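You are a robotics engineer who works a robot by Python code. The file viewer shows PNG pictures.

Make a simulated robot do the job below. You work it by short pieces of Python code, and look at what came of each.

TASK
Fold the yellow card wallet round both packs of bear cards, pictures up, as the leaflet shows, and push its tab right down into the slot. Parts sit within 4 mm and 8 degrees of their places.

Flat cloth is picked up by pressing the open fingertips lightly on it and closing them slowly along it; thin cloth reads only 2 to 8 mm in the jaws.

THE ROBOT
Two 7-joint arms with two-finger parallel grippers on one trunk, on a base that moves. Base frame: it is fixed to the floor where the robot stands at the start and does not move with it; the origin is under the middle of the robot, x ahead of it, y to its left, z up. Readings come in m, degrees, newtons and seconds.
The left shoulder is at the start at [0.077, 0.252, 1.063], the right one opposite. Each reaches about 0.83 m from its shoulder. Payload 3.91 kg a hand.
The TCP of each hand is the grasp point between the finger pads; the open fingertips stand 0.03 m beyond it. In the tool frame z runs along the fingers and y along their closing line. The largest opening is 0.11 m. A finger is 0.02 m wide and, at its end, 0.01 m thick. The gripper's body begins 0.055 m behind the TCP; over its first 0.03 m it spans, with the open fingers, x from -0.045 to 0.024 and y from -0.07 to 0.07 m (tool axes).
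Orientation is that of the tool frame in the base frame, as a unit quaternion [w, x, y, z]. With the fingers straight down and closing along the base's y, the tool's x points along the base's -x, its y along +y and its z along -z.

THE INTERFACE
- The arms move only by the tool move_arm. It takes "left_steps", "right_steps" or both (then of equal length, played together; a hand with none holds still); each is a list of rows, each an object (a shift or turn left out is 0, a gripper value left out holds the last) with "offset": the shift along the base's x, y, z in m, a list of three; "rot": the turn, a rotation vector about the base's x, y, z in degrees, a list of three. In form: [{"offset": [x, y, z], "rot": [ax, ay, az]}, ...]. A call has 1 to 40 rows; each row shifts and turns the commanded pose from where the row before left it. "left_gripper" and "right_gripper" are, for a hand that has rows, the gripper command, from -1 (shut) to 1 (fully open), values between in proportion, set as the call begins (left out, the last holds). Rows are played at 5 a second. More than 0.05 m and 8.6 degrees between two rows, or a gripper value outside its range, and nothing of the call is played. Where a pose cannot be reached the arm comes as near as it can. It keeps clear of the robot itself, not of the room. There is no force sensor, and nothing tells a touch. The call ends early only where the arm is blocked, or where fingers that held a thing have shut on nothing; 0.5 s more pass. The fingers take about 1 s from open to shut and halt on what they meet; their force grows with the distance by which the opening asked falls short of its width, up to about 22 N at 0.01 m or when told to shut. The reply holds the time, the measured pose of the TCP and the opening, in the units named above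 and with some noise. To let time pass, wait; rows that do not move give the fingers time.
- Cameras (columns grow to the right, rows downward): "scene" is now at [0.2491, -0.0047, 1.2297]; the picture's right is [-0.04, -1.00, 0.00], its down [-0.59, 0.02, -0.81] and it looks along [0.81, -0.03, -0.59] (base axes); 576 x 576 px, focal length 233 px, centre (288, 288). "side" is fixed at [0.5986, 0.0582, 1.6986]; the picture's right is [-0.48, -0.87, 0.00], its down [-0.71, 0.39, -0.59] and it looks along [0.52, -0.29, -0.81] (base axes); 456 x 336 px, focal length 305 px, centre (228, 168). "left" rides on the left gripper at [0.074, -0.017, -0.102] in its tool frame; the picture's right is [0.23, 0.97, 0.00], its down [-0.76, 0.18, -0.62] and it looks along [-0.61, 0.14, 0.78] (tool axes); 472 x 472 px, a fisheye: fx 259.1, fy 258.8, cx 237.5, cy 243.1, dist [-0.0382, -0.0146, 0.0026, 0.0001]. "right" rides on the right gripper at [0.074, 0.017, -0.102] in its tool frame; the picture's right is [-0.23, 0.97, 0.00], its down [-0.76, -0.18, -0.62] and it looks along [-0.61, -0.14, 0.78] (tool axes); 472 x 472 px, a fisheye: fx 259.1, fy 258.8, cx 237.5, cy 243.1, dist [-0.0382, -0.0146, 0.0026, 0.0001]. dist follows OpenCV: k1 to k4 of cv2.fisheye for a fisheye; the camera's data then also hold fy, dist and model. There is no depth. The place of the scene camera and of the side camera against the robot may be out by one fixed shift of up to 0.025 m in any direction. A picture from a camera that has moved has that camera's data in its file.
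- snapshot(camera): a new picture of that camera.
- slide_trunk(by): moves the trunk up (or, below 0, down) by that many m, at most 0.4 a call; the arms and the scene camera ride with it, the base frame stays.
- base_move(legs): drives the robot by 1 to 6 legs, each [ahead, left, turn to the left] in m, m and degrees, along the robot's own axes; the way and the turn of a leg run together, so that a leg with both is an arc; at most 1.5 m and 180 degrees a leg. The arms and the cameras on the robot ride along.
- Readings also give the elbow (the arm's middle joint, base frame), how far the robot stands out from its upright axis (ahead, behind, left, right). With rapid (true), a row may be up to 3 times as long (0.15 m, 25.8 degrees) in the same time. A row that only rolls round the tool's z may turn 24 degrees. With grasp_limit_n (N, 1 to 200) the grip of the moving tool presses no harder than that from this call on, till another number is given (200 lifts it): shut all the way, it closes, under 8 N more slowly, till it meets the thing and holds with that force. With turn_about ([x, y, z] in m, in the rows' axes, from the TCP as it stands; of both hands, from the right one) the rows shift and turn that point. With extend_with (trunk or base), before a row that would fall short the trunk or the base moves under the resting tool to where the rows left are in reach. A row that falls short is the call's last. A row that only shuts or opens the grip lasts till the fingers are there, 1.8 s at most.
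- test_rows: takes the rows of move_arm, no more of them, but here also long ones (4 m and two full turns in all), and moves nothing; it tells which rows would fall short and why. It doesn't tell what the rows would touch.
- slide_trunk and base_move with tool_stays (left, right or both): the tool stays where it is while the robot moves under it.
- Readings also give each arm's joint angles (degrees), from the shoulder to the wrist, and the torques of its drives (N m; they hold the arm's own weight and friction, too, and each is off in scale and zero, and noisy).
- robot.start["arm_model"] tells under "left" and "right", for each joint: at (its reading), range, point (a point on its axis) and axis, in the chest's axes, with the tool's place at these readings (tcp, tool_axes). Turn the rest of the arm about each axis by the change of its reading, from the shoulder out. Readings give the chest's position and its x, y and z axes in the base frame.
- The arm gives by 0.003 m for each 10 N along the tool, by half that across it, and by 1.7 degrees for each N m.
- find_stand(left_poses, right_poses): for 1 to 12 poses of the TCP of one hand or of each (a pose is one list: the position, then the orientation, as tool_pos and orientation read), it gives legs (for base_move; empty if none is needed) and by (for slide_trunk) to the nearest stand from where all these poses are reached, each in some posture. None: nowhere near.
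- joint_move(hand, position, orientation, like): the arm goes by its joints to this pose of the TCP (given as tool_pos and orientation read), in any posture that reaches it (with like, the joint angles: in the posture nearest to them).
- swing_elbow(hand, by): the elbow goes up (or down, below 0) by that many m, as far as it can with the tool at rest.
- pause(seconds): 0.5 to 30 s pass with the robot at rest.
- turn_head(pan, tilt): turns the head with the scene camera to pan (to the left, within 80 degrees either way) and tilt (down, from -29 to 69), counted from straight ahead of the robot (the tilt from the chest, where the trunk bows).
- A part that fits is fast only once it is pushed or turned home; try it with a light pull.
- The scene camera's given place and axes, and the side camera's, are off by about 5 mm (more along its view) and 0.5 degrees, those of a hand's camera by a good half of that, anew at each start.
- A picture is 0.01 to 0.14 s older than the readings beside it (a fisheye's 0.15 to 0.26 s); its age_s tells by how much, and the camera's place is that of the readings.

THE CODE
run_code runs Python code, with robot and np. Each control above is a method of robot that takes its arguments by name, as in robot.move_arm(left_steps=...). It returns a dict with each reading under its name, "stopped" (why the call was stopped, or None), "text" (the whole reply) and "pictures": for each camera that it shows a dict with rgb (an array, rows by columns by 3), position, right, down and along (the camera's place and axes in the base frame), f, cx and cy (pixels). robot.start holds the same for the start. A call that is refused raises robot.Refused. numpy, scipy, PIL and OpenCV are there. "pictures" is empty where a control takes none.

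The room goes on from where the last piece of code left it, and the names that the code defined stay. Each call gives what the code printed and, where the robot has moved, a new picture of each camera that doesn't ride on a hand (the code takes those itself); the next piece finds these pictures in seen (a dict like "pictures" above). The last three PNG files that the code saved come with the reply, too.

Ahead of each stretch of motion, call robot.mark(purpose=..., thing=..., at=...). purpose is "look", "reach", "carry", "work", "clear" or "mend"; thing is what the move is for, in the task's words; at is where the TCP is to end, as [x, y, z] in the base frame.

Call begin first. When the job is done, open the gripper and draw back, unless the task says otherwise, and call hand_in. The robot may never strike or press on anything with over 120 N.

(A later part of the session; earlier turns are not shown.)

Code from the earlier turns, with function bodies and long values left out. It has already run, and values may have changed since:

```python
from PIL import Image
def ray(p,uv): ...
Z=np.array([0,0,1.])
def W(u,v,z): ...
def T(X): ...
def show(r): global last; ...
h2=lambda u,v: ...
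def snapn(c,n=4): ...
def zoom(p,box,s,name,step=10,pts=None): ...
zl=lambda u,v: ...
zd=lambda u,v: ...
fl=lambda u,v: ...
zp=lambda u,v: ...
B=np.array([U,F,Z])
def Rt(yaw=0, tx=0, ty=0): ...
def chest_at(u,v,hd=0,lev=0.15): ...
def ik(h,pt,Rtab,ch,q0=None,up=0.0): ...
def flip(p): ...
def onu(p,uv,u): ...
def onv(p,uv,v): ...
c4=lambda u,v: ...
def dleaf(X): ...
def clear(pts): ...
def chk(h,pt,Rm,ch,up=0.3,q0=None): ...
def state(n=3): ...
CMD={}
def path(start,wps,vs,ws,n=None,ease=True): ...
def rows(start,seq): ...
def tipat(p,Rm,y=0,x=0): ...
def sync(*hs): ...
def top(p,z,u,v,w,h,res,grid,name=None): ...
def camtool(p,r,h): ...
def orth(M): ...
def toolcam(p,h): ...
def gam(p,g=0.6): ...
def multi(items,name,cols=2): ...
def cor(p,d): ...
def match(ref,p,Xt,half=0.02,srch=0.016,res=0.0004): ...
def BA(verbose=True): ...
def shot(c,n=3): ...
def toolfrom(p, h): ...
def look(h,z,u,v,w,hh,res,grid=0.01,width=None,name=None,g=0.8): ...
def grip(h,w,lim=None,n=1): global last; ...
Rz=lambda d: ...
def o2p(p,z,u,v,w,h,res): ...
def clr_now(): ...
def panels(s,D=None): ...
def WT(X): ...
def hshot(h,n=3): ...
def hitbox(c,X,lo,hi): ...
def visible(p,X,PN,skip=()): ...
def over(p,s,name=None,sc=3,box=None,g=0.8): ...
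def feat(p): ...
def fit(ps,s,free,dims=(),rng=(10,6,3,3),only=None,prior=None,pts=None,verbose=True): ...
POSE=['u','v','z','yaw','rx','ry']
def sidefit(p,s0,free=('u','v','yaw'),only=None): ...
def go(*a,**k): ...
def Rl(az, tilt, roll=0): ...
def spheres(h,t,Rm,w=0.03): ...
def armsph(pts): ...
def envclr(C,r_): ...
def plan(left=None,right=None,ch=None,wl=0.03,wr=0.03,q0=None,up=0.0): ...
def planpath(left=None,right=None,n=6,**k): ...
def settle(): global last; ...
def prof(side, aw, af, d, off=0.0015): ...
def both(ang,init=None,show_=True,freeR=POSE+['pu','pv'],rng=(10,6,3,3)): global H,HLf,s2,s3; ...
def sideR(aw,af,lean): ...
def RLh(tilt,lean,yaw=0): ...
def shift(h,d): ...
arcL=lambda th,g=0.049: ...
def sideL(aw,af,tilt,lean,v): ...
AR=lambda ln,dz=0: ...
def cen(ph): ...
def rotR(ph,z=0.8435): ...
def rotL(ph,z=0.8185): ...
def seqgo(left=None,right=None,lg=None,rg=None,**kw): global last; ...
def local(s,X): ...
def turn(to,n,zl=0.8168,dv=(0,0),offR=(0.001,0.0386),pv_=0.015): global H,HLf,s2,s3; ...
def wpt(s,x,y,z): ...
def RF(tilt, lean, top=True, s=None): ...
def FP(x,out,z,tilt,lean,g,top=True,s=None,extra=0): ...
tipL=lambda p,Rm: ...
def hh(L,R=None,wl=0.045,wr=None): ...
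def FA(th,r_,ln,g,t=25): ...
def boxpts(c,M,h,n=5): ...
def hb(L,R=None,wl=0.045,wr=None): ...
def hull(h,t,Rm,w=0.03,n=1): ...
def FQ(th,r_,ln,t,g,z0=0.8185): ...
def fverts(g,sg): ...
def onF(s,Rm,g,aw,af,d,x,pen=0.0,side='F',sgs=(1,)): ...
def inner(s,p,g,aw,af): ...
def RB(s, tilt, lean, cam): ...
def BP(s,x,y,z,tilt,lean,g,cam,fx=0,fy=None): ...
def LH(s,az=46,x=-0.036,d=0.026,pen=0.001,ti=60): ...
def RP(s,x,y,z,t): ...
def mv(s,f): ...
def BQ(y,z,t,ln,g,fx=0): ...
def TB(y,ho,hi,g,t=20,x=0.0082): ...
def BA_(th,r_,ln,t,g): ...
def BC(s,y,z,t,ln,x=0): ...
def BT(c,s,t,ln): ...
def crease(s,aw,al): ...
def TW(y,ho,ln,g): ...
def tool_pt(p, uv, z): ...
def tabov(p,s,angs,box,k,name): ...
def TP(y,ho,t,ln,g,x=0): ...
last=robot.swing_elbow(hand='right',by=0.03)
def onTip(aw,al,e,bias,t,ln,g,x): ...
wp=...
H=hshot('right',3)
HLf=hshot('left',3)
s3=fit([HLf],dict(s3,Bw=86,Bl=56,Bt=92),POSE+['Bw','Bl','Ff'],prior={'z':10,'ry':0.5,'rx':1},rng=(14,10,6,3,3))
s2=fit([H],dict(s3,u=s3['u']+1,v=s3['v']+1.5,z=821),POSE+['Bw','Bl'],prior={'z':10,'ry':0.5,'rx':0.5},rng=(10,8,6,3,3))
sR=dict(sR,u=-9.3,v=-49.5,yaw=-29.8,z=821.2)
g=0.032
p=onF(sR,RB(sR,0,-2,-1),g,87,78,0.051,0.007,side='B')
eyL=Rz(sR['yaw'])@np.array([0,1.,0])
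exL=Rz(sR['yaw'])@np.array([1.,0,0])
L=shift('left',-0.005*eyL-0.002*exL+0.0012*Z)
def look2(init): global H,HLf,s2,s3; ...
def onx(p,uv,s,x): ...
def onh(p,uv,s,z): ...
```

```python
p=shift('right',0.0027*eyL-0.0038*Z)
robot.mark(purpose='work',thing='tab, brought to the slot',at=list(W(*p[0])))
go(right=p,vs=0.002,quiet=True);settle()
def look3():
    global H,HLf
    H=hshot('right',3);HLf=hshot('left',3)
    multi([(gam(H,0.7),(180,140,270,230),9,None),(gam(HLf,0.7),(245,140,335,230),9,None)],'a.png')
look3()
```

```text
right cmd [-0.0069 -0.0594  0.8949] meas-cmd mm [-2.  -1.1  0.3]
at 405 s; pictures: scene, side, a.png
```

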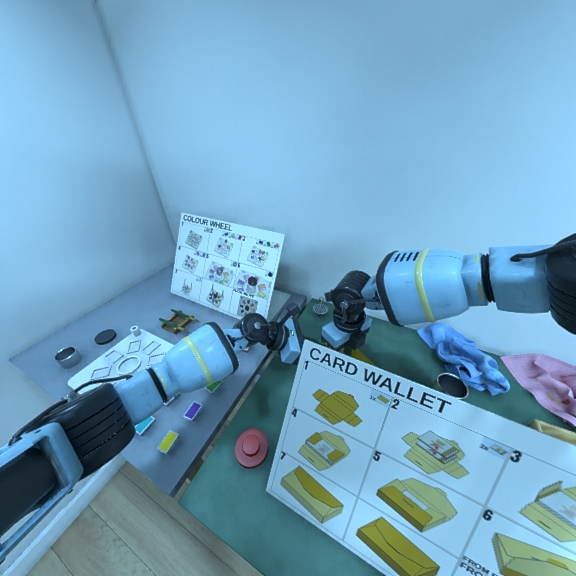

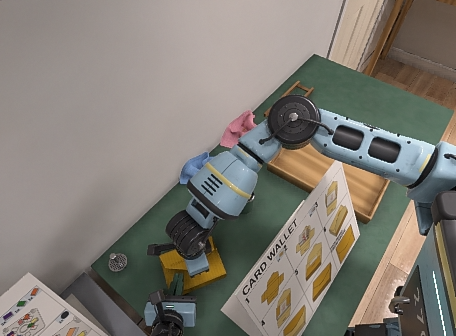

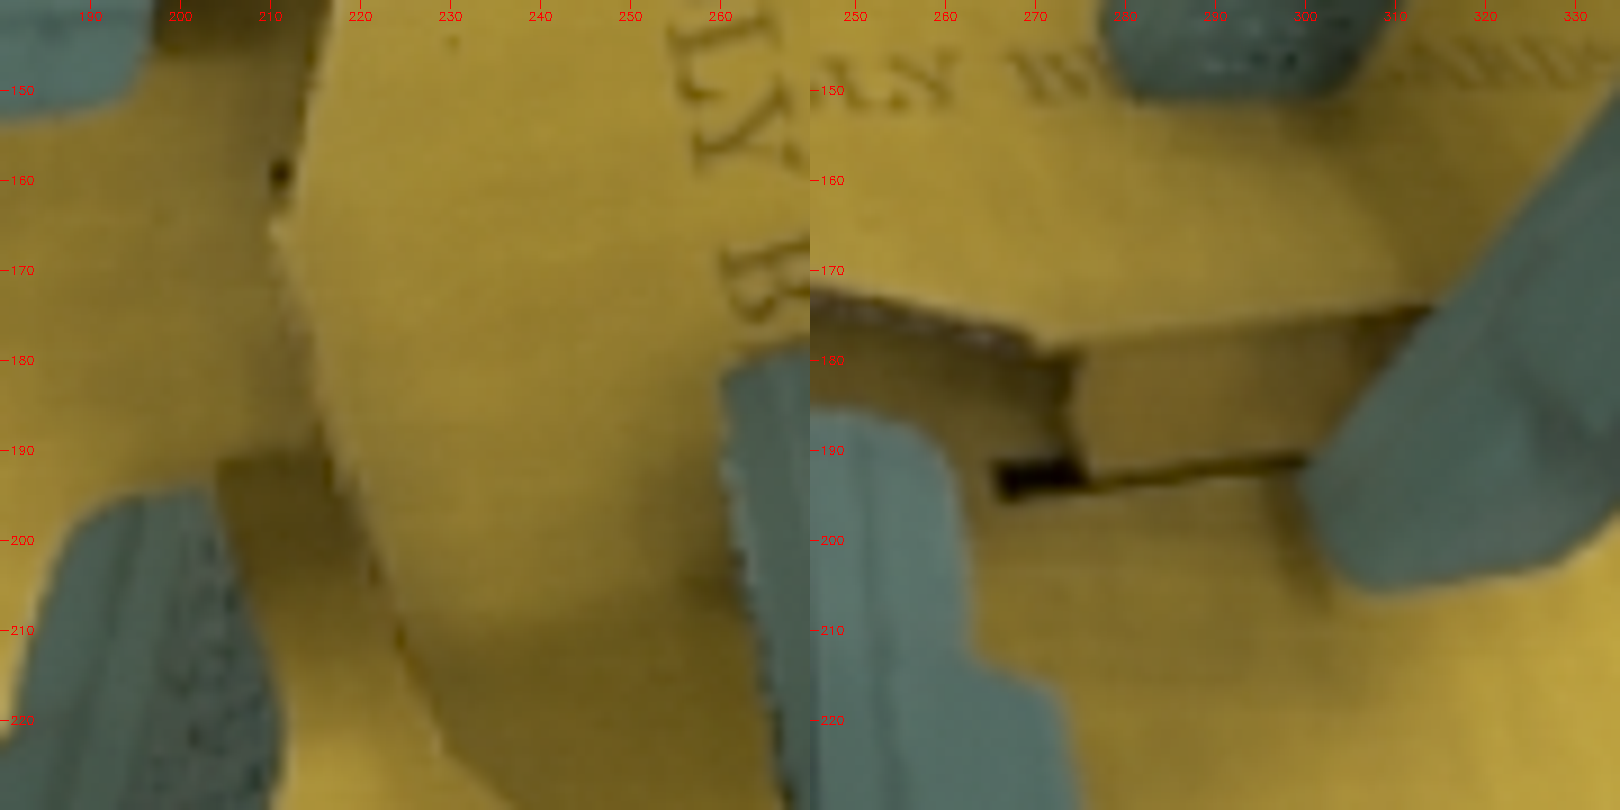

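```python
print('slot',onh(HLf,(266,195.9),s3,31.5),onh(HLf,(265.3,191.7),s3,31.5),onh(HLf,(298,192),s3,31.5))
for z in (33,35,37): print('tab',onh(HLf,(276,193.3),s3,z),onh(HLf,(298,190.4),s3,z))
print('crease',onx(HLf,(275.3,179),s3,-15.5),onx(HLf,(270,179),s3,-20))
print('R slot',onh(H,(210,158),sR,30.5))
for z in (33,35,47): print('R tab',onh(H,(210.5,170),sR,z),onh(H,(216.5,191),sR,z))
print([local(sR,CMD['right'][0]+CMD['right'][1]@[0,y,0.03]) for y in (-0.016,0.016)])
```

```text
slot [-17.2 -15.5  31.5] [-16.6 -12.3  31.5] [  7.3 -15.7  31.5]
tab [-10.3 -15.3  33. ] [  6.8 -15.2  33. ]
tab [-11.4 -16.4  35. ] [  5.5 -16.3  35. ]
tab [-12.6 -17.4  37. ] [  4.1 -17.3  37. ]
crease [-15.5 -13.5  48.1] [-20.  -14.2  50. ]
R slot [-18.8 -14.7  30.5]
R tab [-12.2 -16.2  33. ] [  2.3 -16.5  33. ]
R tab [-12.9 -15.8  35. ] [  1.3 -16.1  35. ]
R tab [-17.3 -13.8  47. ] [ -4.3 -14.1  47. ]
[array([  7. , -22.3,  43.2]), array([ 7. ,  9.7, 44.3])]
at 405 s; pictures: none, as the robot has not moved
```

```python
p=shift('right',0.0042*eyL-0.0008*Z)
robot.mark(purpose='work',thing='tab, brought to the slot',at=list(W(*p[0])))
go(right=p,rg=0.023,vs=0.002,quiet=True);settle();print(last['right_gripper_width']);look3()
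```

```text
right cmd [-0.0048 -0.0557  0.8941] meas-cmd mm [-1.4 -2.6 -0.9]
0.0232
at 407 s; pictures: scene, side, a.png
```

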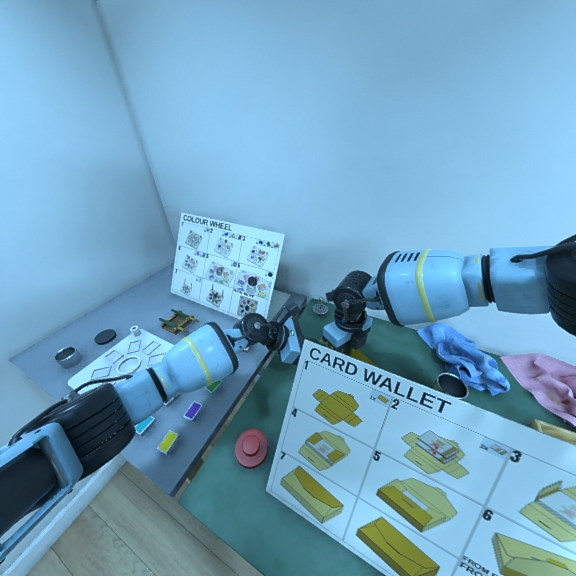

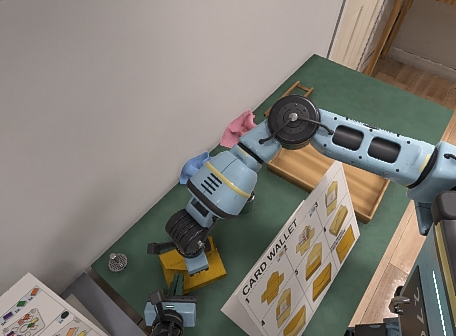

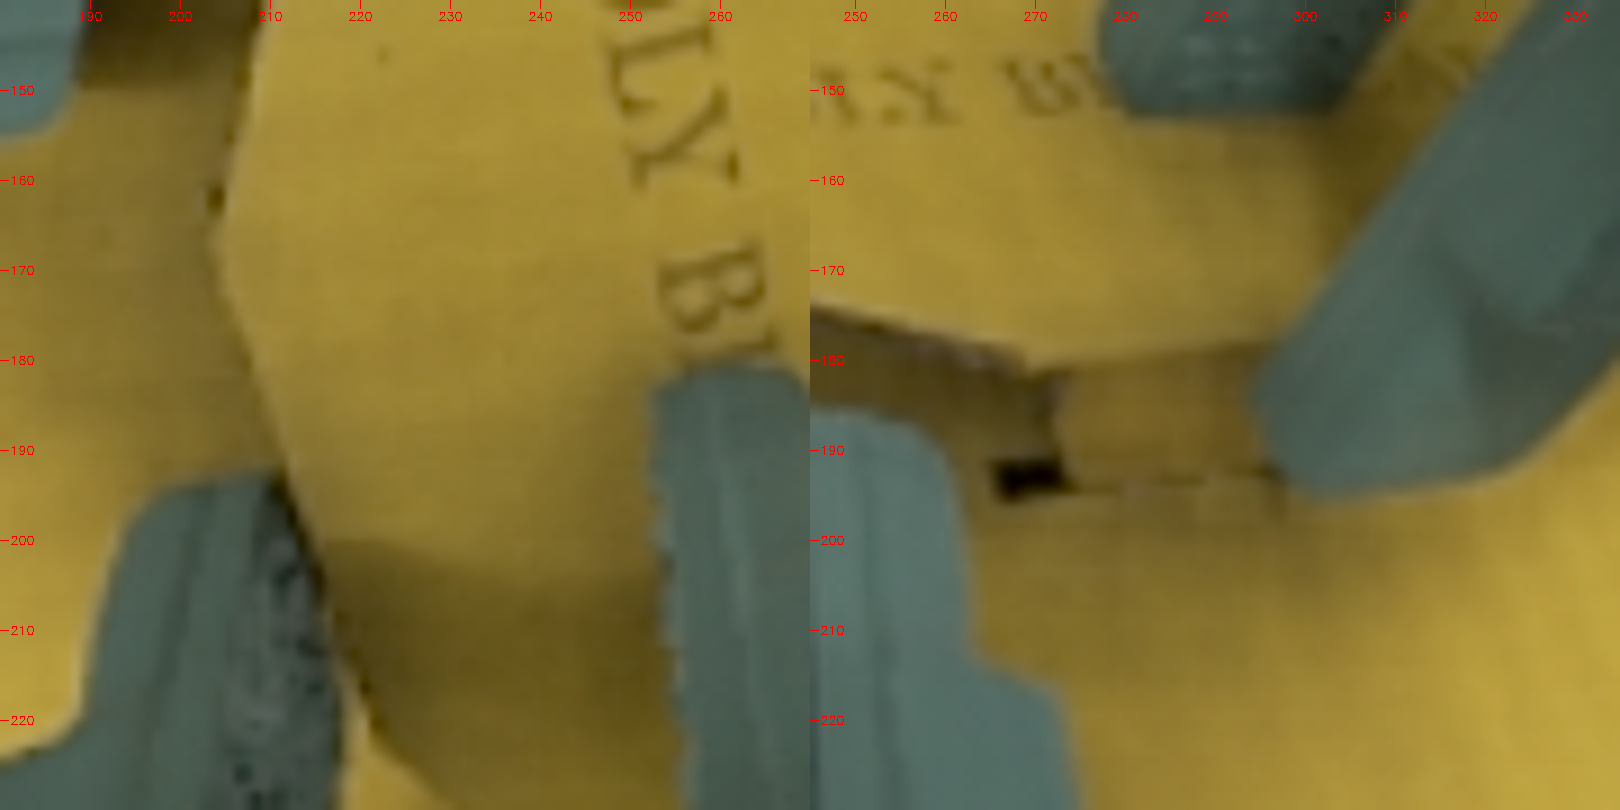

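```python
for z in (31.5,32.5,33.5): print('tab',onh(HLf,(273.8,194),s3,z),onh(HLf,(292,192.2),s3,z))
print('crease',onx(HLf,(273,181),s3,-15.5),onx(HLf,(269,181),s3,-20))
HLf=hshot('left',6);zoom(gam(HLf,0.6),(258,172,308,204),24,'a.png',step=5)
```

```text
tab [-11.2 -14.8  31.5] [  2.6 -15.2  31.5]
tab [-11.8 -15.4  32.5] [  2.  -15.8  32.5]
tab [-12.3 -15.9  33.5] [  1.3 -16.3  33.5]
crease [-15.5 -12.6  44.5] [-20.  -14.3  47.9]
at 407 s; pictures: a.png
```

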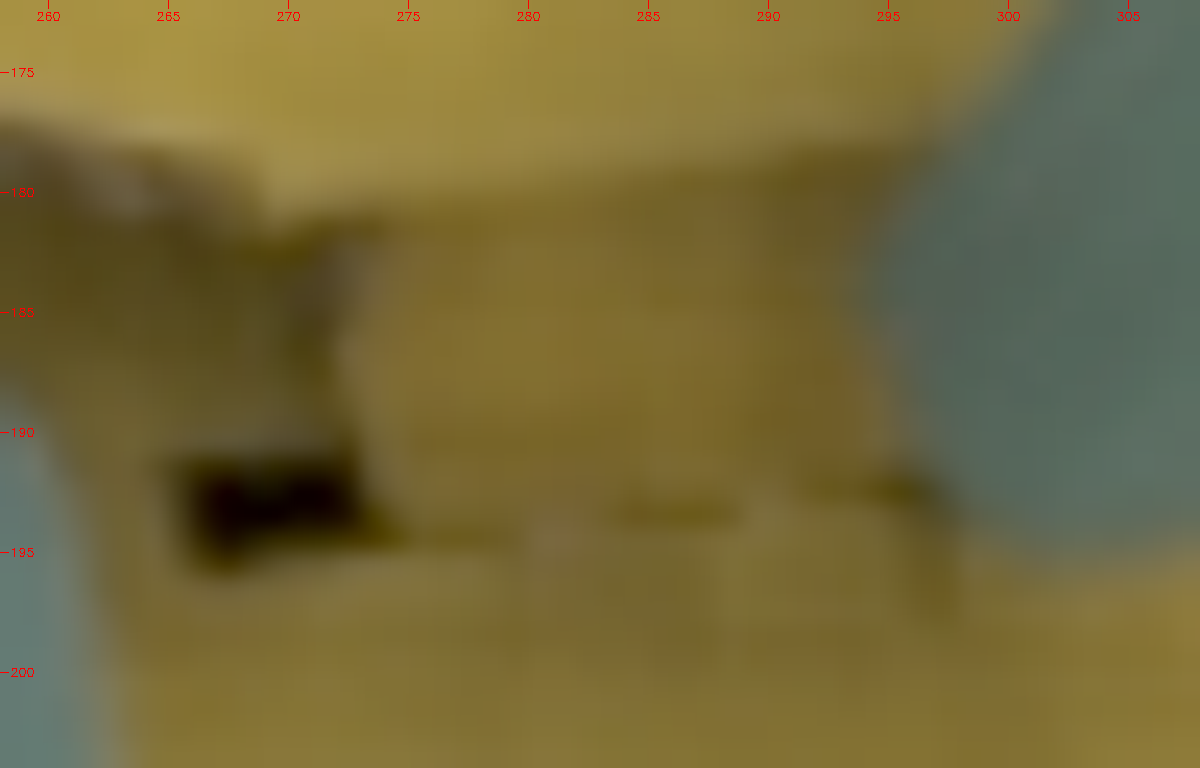

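```python
p1=shift('right',0.0012*eyL-0.0003*Z);p=shift('right',0.0011*eyL-0.003*Z)
robot.mark(purpose='work',thing='tab, into the slot',at=list(W(*p[0])))
seqgo(right=[p1,p1,((p1[0]+p[0])/2,p[1]),p]);settle();print(last['left_joint torques'],last['right_joint torques']);look3()
```

```text
right meas-cmd [-1.1 -0.9  0.4] [19.84, -0.5, 6.89, -1.9, -0.28, -0.18, -0.04] 0.0232
[15.71, -1.75, 3.41, 4.39, -0.16, 0.49, 0.07] [20.0, -0.67, 7.09, -1.68, -0.12, -0.15, -0.04]
at 408 s; pictures: scene, side, a.png
```

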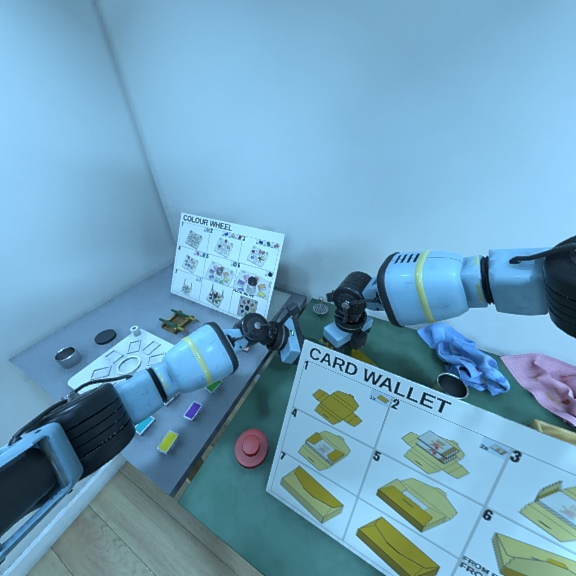

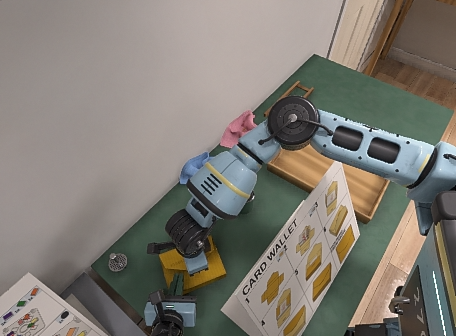

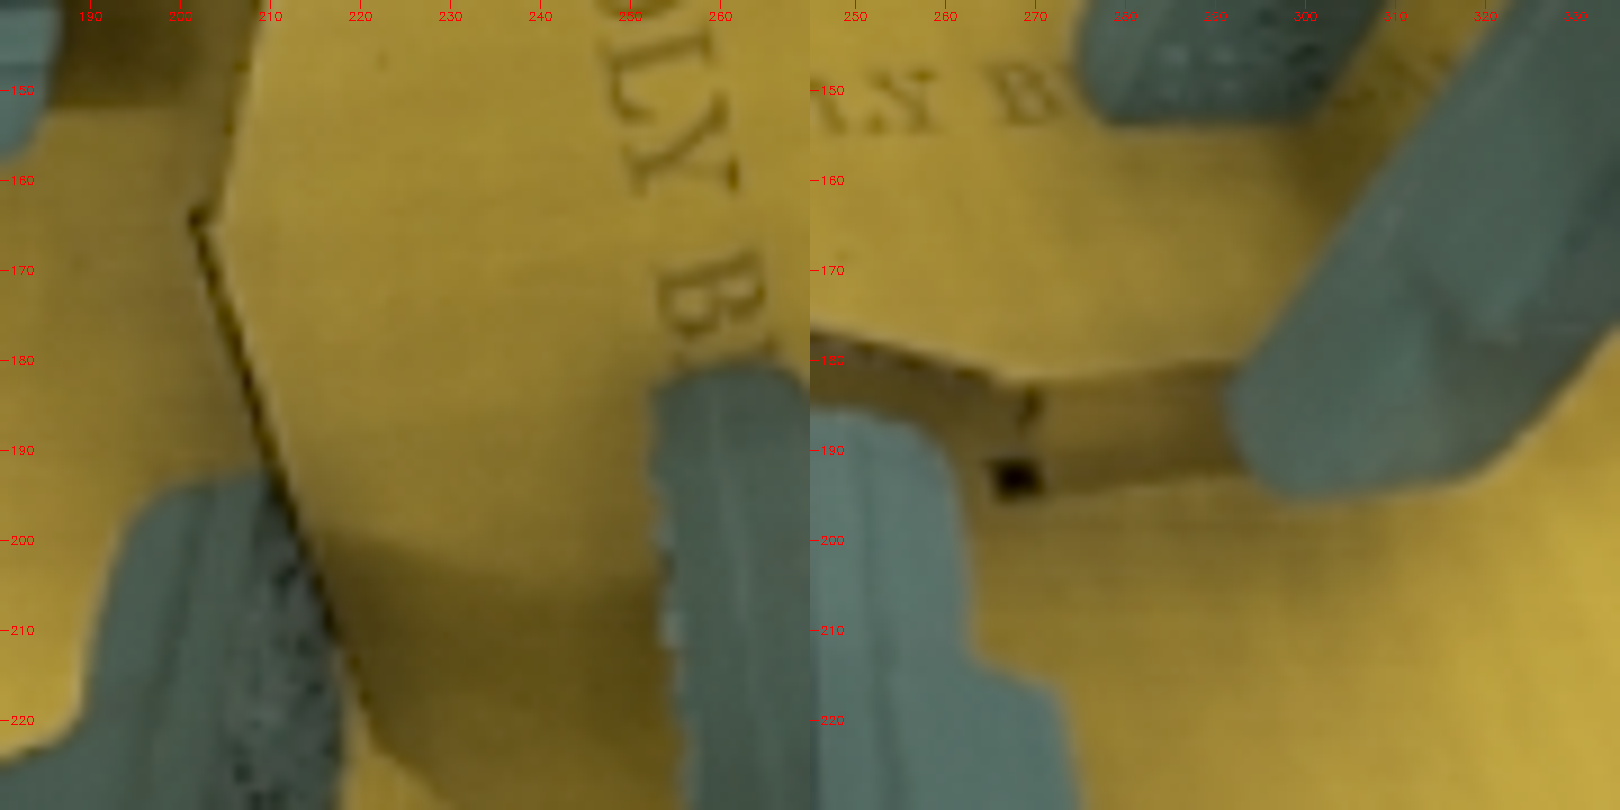

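```python
print(local(sR,CMD['right'][0]+CMD['right'][1]@[0,0.0115,0.03]))
g=0.023
wp=[TP(0.0095,0.0375,0,2,g,0.006),TP(-0.005,0.0335,0,4,g,0.004)]
robot.mark(purpose='work',thing='tab, pushed down into the slot',at=list(W(*wp[-1][0])))
go(right=wp,vs=0.003,ws=2,quiet=True);settle();print(last['left_joint torques'],last['right_joint torques'])
H=hshot('right',3);HLf=hshot('left',3)
multi([(gam(H,0.7),(180,130,290,240),8,None),(gam(HLf,0.7),(225,130,335,240),8,None)],'a.png')
```

```text
[ 7.  10.5 40.4]
right cmd [-0.013  -0.064   0.8854] meas-cmd mm [0.  1.1 1.4]
[15.7, -1.83, 3.48, 4.43, -0.26, 0.47, 0.1] [17.06, -2.52, 7.53, 0.82, 0.79, -0.5, -0.03]
at 411 s; pictures: scene, side, a.png
```

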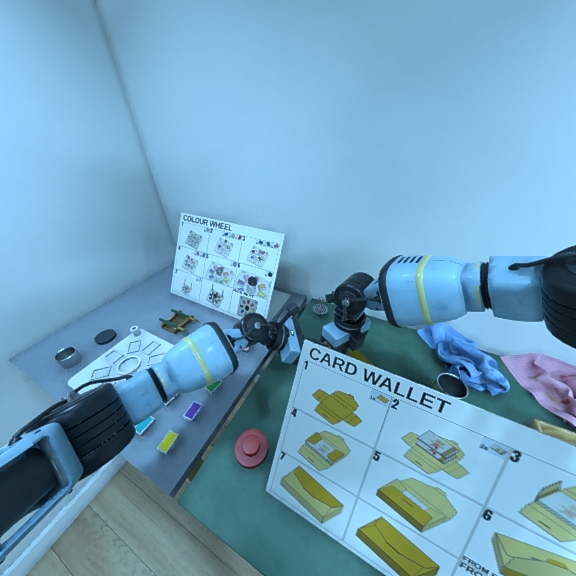

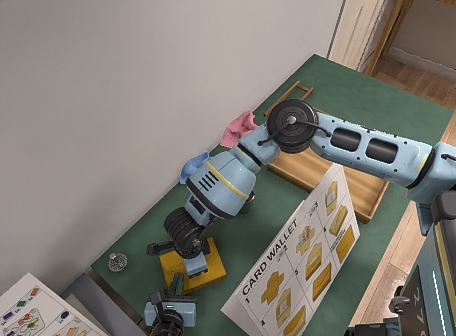

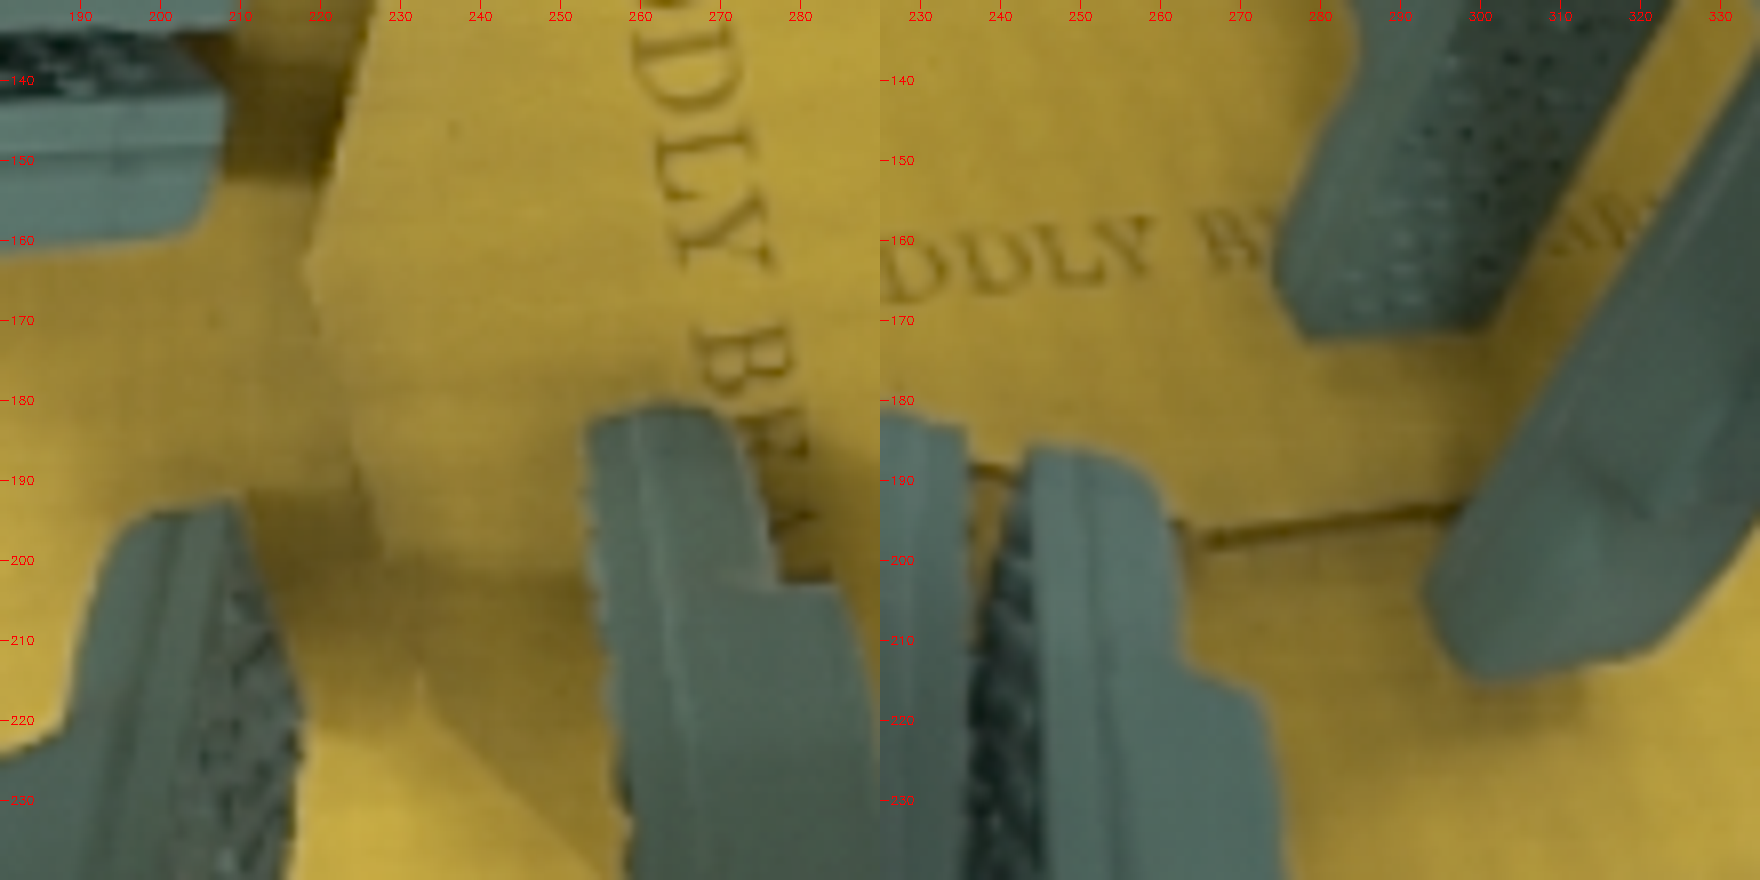

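```python
p=shift('right',0.002*eyL-0.0065*Z)
robot.mark(purpose='work',thing='tab, pressed home',at=list(W(*p[0])))
go(left=shift('left',0.009*Z-0.005*eyL-0.004*exL),right=p,vs=0.003,quiet=True);settle();show(last)
H=hshot('right',3);HLf=hshot('left',3)
multi([(gam(H,0.7),(180,130,290,240),8,None),(gam(HLf,0.7),(225,130,335,240),8,None)],'a.png')
Image.fromarray(np.hstack([gam(H,0.8)['rgb'],gam(HLf,0.8)['rgb']])).resize((1888,944),Image.BICUBIC).save('b.png')
```

```text
left cmd [-0.083  -0.0643  0.882 ] meas-cmd mm [0.3 0.3 0.1]
right cmd [-0.012  -0.0622  0.8789] meas-cmd mm [0.1 0.6 6.1]
stopped: None  t 412.5
left T [-0.0827 -0.0641  0.8824] w 0.0031 x [0.396 0.3   0.868] z [ 0.694  0.52  -0.497] elb [-0.288 -0.459  1.026]
   q [68.7, 10.7, -65.9, 61.1, -79.7, 41.2, -61.0] tq [19.53, -2.43, 6.22, 6.29, 0.49, -0.05, 0.09]
right T [-0.012  -0.0615  0.885 ] w 0.0233 x [-0.865  0.502  0.002] z [-0.034 -0.056 -0.998] elb [ 0.252 -0.131  1.22 ]
   q [109.2, 20.1, -121.9, 76.1, -74.7, 59.6, 17.0] tq [13.82, -0.95, 3.94, -0.59, -0.08, -0.74, -0.08]
base [ 0.1092 -0.602 ] 49.8 trunk [-0.473, 0.041] out [0.637, 0.28, 0.367, 0.423] chest [ 0.1    -0.5908  1.2248] [0.1828, 0.2152, 0.9593]
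at 413 s; pictures: scene, side, a.png, b.png
```

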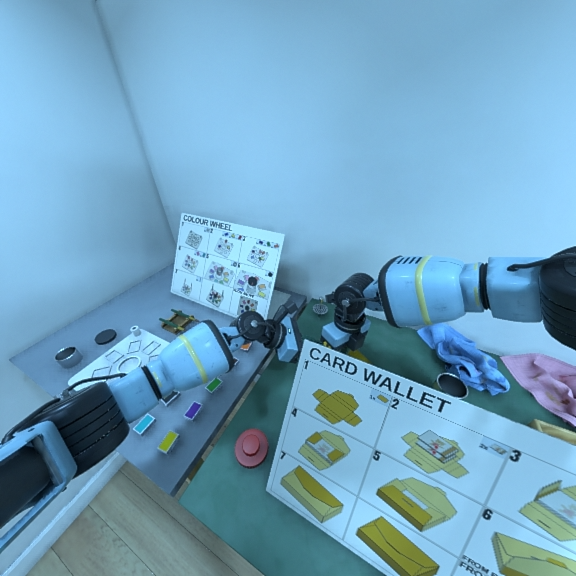

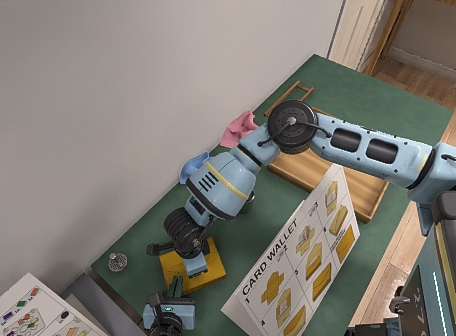

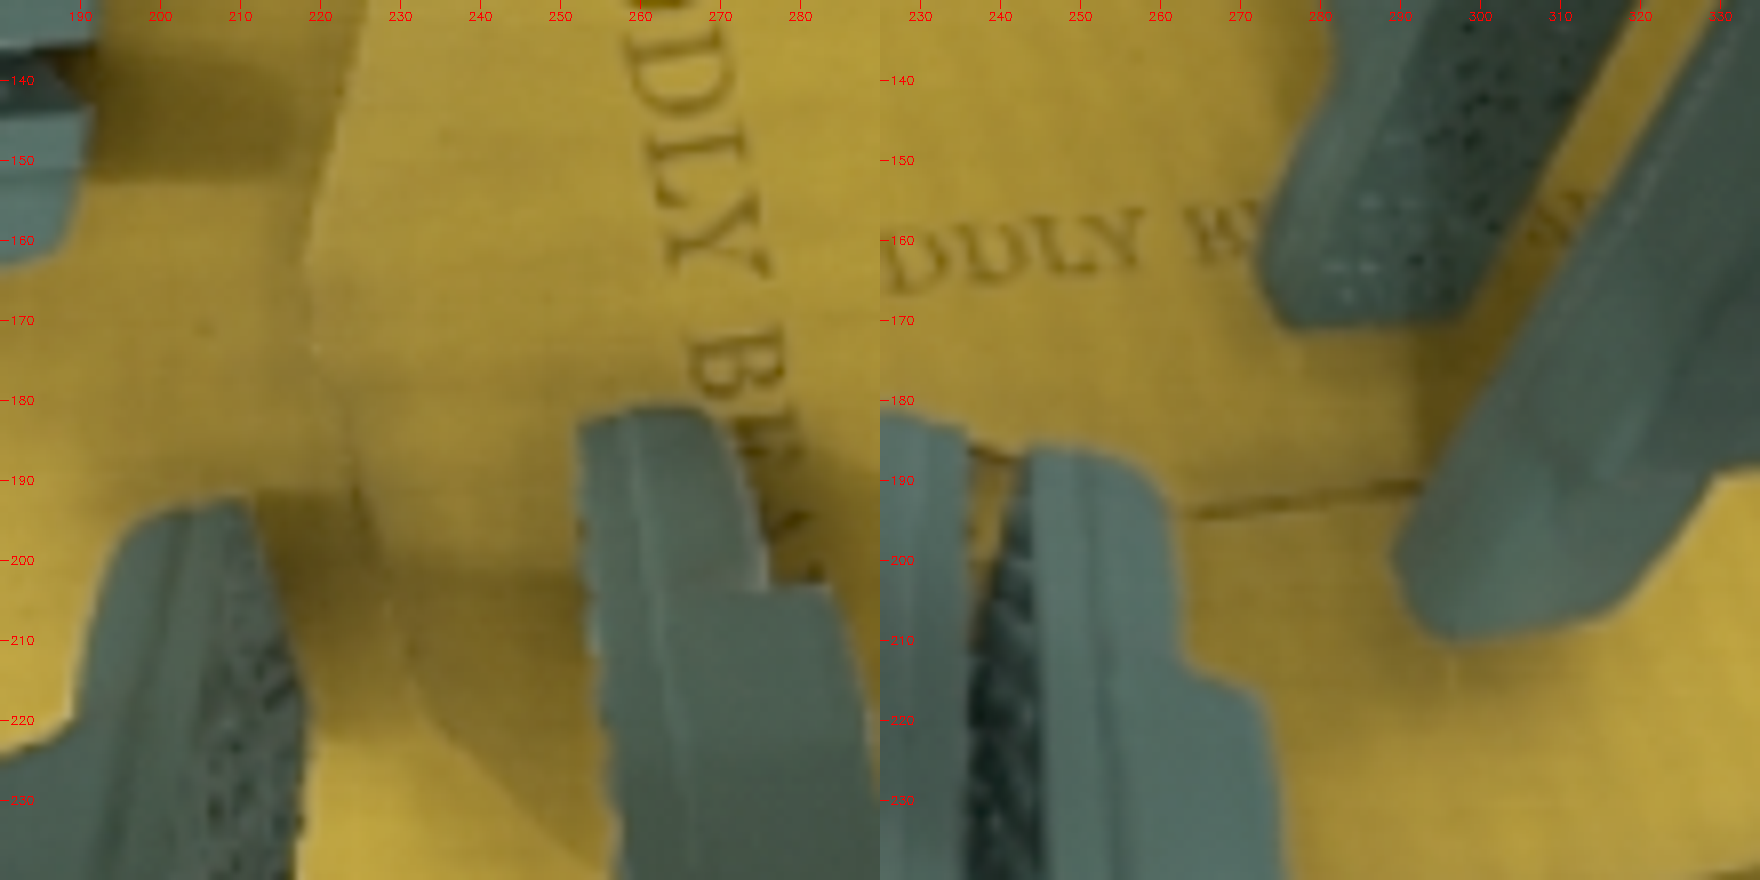

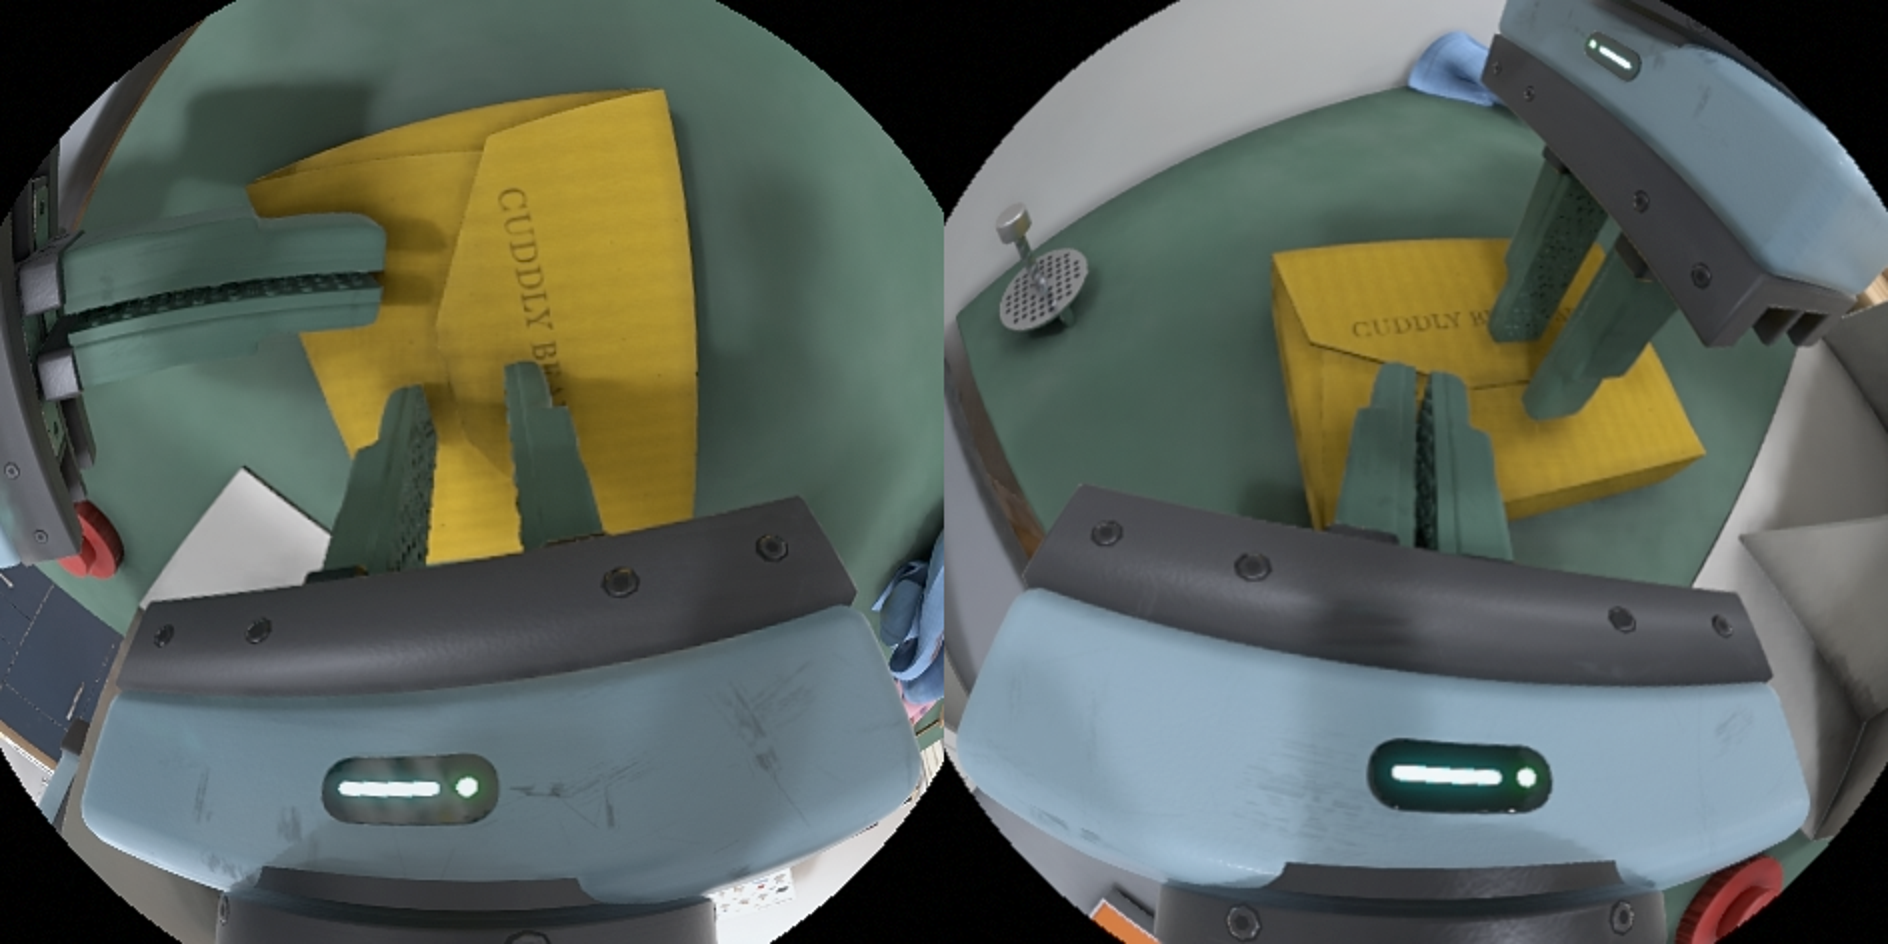

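```python
p=shift('right',0.012*Z)
robot.mark(purpose='clear',thing='lid of the wallet',at=list(W(*p[0])))
B0=HLf
go(right=p,vs=0.003,quiet=True);last=robot.pause(seconds=1);show(last)
H=hshot('right',3);HLf=hshot('left',3)
multi([(gam(B0,0.7),(150,100,390,280),4,None),(gam(HLf,0.7),(150,100,390,280),4,None)],'a.png')
s3=fit([HLf],dict(s3,Bw=89,Bl=90,Fw=89,Ff=90,Bt=90,z=820,rx=0),POSE+['Bw','Bl','Fw','Ff','Lw'],prior={'z':10,'ry':0.5,'rx':0.5},rng=(8,6,3,3));over(HLf,s3,'b.png')
```

```text
right cmd [-0.012  -0.0622  0.8909] meas-cmd mm [ 0.3  0.7 -1.7]
stopped: None  t 415.1
left T [-0.0827 -0.0634  0.8822] w 0.0031 x [0.396 0.3   0.868] z [ 0.694  0.52  -0.497] elb [-0.288 -0.459  1.026]
   q [68.7, 10.7, -65.9, 61.1, -79.8, 41.2, -60.9] tq [19.04, -3.47, 6.2, 6.31, 0.49, -0.16, 0.06]
right T [-0.0116 -0.0614  0.8892] w 0.0233 x [-0.866  0.501 -0.   ] z [-0.037 -0.065 -0.997] elb [ 0.258 -0.132  1.223]
   q [109.6, 20.6, -121.5, 76.6, -74.4, 60.0, 16.8] tq [19.85, -0.62, 7.42, -1.48, 0.04, -0.03, -0.09]
base [ 0.1092 -0.602 ] 49.8 trunk [-0.473, 0.041] out [0.638, 0.28, 0.367, 0.426] chest [ 0.1008 -0.5887  1.225 ] [0.1837, 0.2161, 0.9589]
n 283 med 0.13 u=-13.3(0.2) v=-50.0(0.2) z=823.2(0.6) yaw=-30.5(0.2) rx=2.1(0.7) ry=-1.1(0.4) Bw=94.6(1.2) Bl=129.0(14.1) Fw=91.7(1.1) Ff=83.4(1.6) Lw=86.0(0.5)
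at 415 s; pictures: scene, side, a.png, b.png
```

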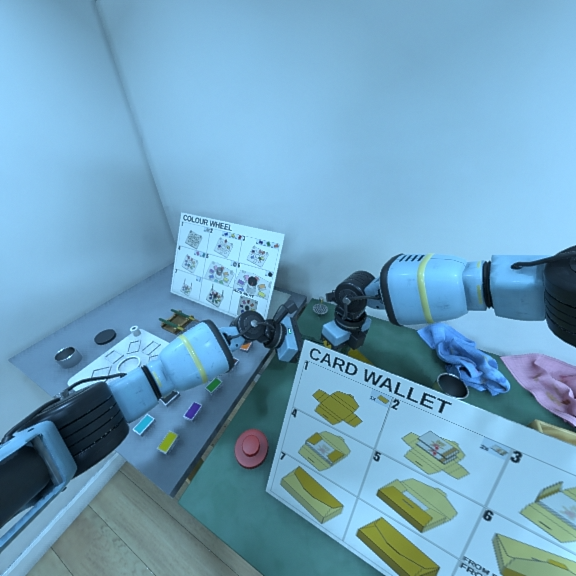

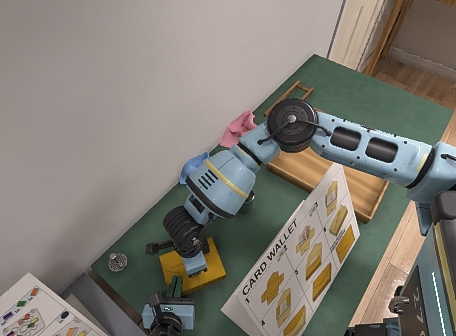

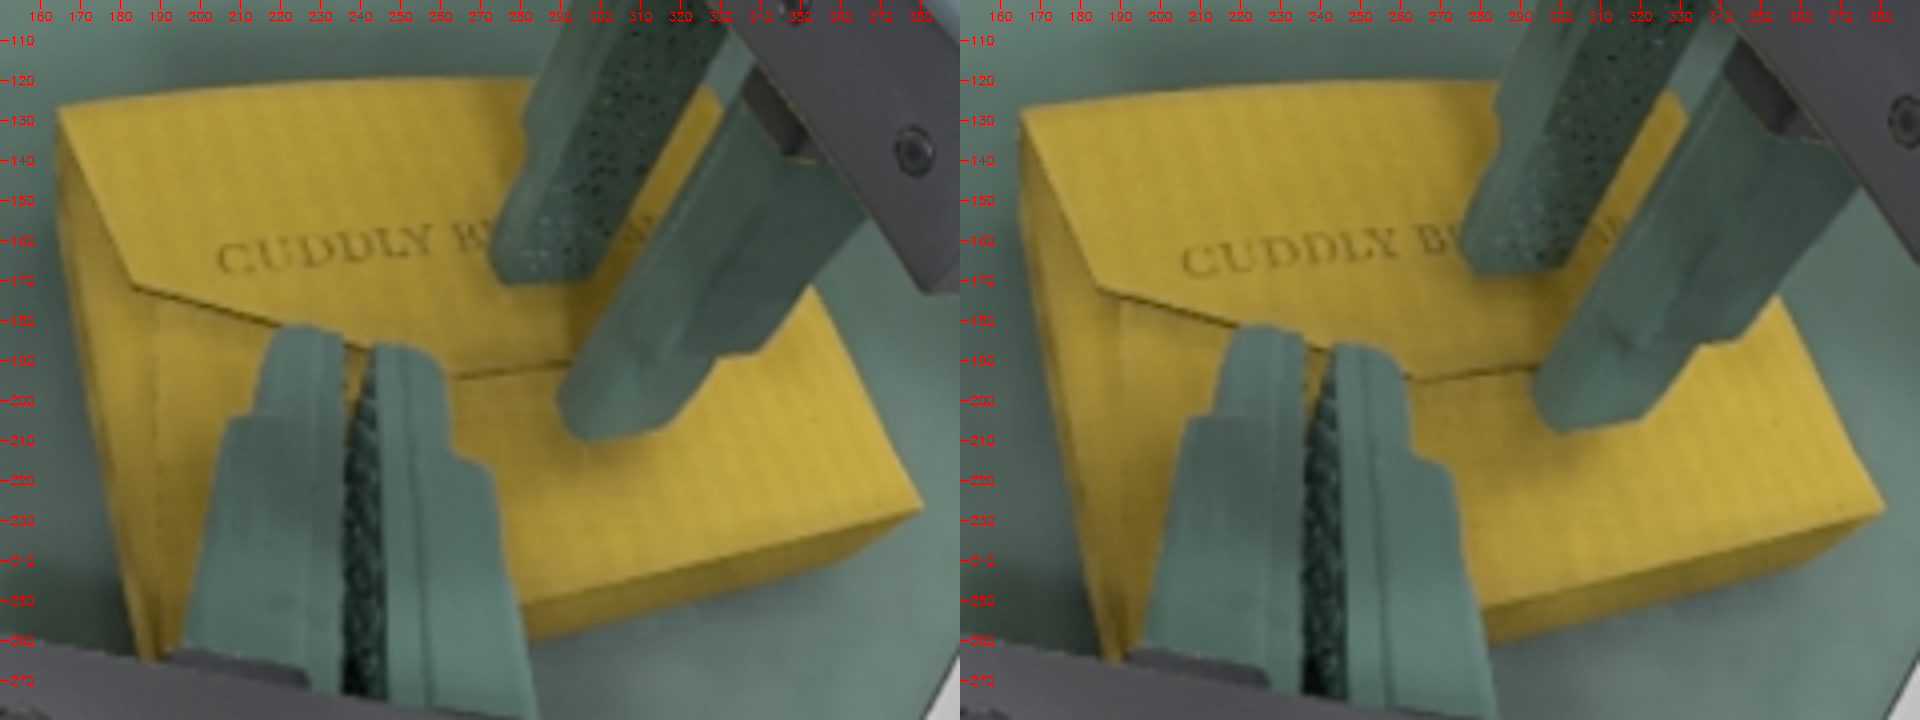

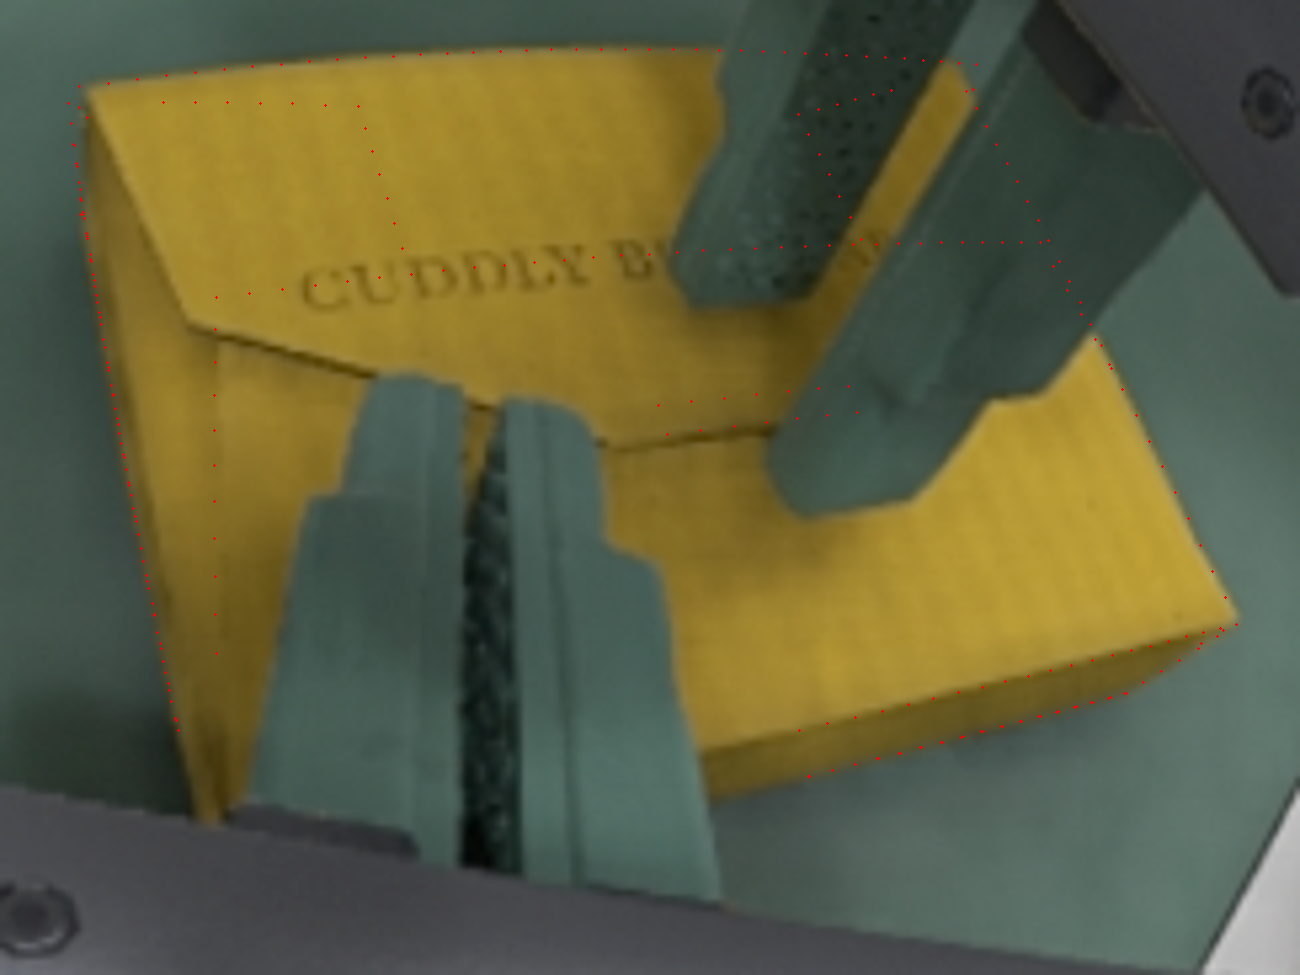

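```python
p1=shift('right',0.012*Z+0.002*exL);p=shift('right',0.05*Z+0.085*exL+0.015*eyL)
L=shift('left',0.022*Z-0.022*eyL-0.04*exL)
plan(L,p,wl=0.11,wr=0.11)
robot.mark(purpose='clear',thing='yellow card wallet',at=list(W(*p[0])))
go(left=[shift('left',0.008*Z-0.003*eyL-0.003*exL)],right=[p1],vs=0.01,quiet=True)
go(left=L,right=p,lg=0.11,rg=0.11,vs=0.025,quiet=True);last=robot.pause(seconds=2);clr_now()
H=hshot('right',4);HLf=hshot('left',4)
Image.fromarray(np.hstack([gam(H,0.8)['rgb'],gam(HLf,0.8)['rgb']])).resize((1888,944),Image.BICUBIC).save('c.png')
s0=dict(s3,u=-11.5,v=-50.5,z=820.5,yaw=-30.3,rx=0,ry=0,Bw=89,Bl=90,Fw=89,Ff=90,Bt=90,Lw=86,Lf=92,Rw=91,Rf=88)
pr={'z':3,'ry':0.3,'rx':0.3}
s3=fit([HLf],s0,POSE+['Bw','Fw','Lw','Rw'],prior=pr,rng=(6,4,3,3));over(HLf,s3,'b.png')
s2=fit([H],s0,POSE+['Fw','Lw','Rw'],prior=pr,rng=(6,4,3,3));over(H,s2,'a.png')
```

```text
l [ 70.  14. -63.  62. -78.  46. -63.]  {} | r [ 119.   36. -123.  100.  -79.   61.   24.]  {} | hands 130
left cmd [-0.0871 -0.0654  0.89  ] meas-cmd mm [ 0.7  1.2 -0.5]
right cmd [-0.0102 -0.0632  0.9029] meas-cmd mm [-1.6 -1.8 -1.7]
left cmd [-0.1287 -0.0635  0.904 ] meas-cmd mm [-1.1 -0.2 -0.4]
right cmd [ 0.0692 -0.0915  0.9409] meas-cmd mm [-0.5 -1.8 -1.4]
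left leaflet clearance 0.152
right leaflet clearance 0.066
n 337 med 0.08 u=-13.2(0.3) v=-50.4(0.1) z=821.8(0.6) yaw=-30.4(0.1) rx=-0.0(0.1) ry=0.0(0.2) Bw=89.6(0.9) Fw=87.0(1.4) Lw=89.9(1.4) Rw=88.4(1.3)
n 255 med 0.06 u=-10.9(0.6) v=-50.9(0.2) z=820.4(1.5) yaw=-30.0(0.1) rx=-0.0(0.1) ry=0.0(0.2) Fw=87.9(1.8) Lw=86.0(30.0) Rw=89.4(0.9)
at 420 s; pictures: scene, side, c.png, b.png, a.png
```

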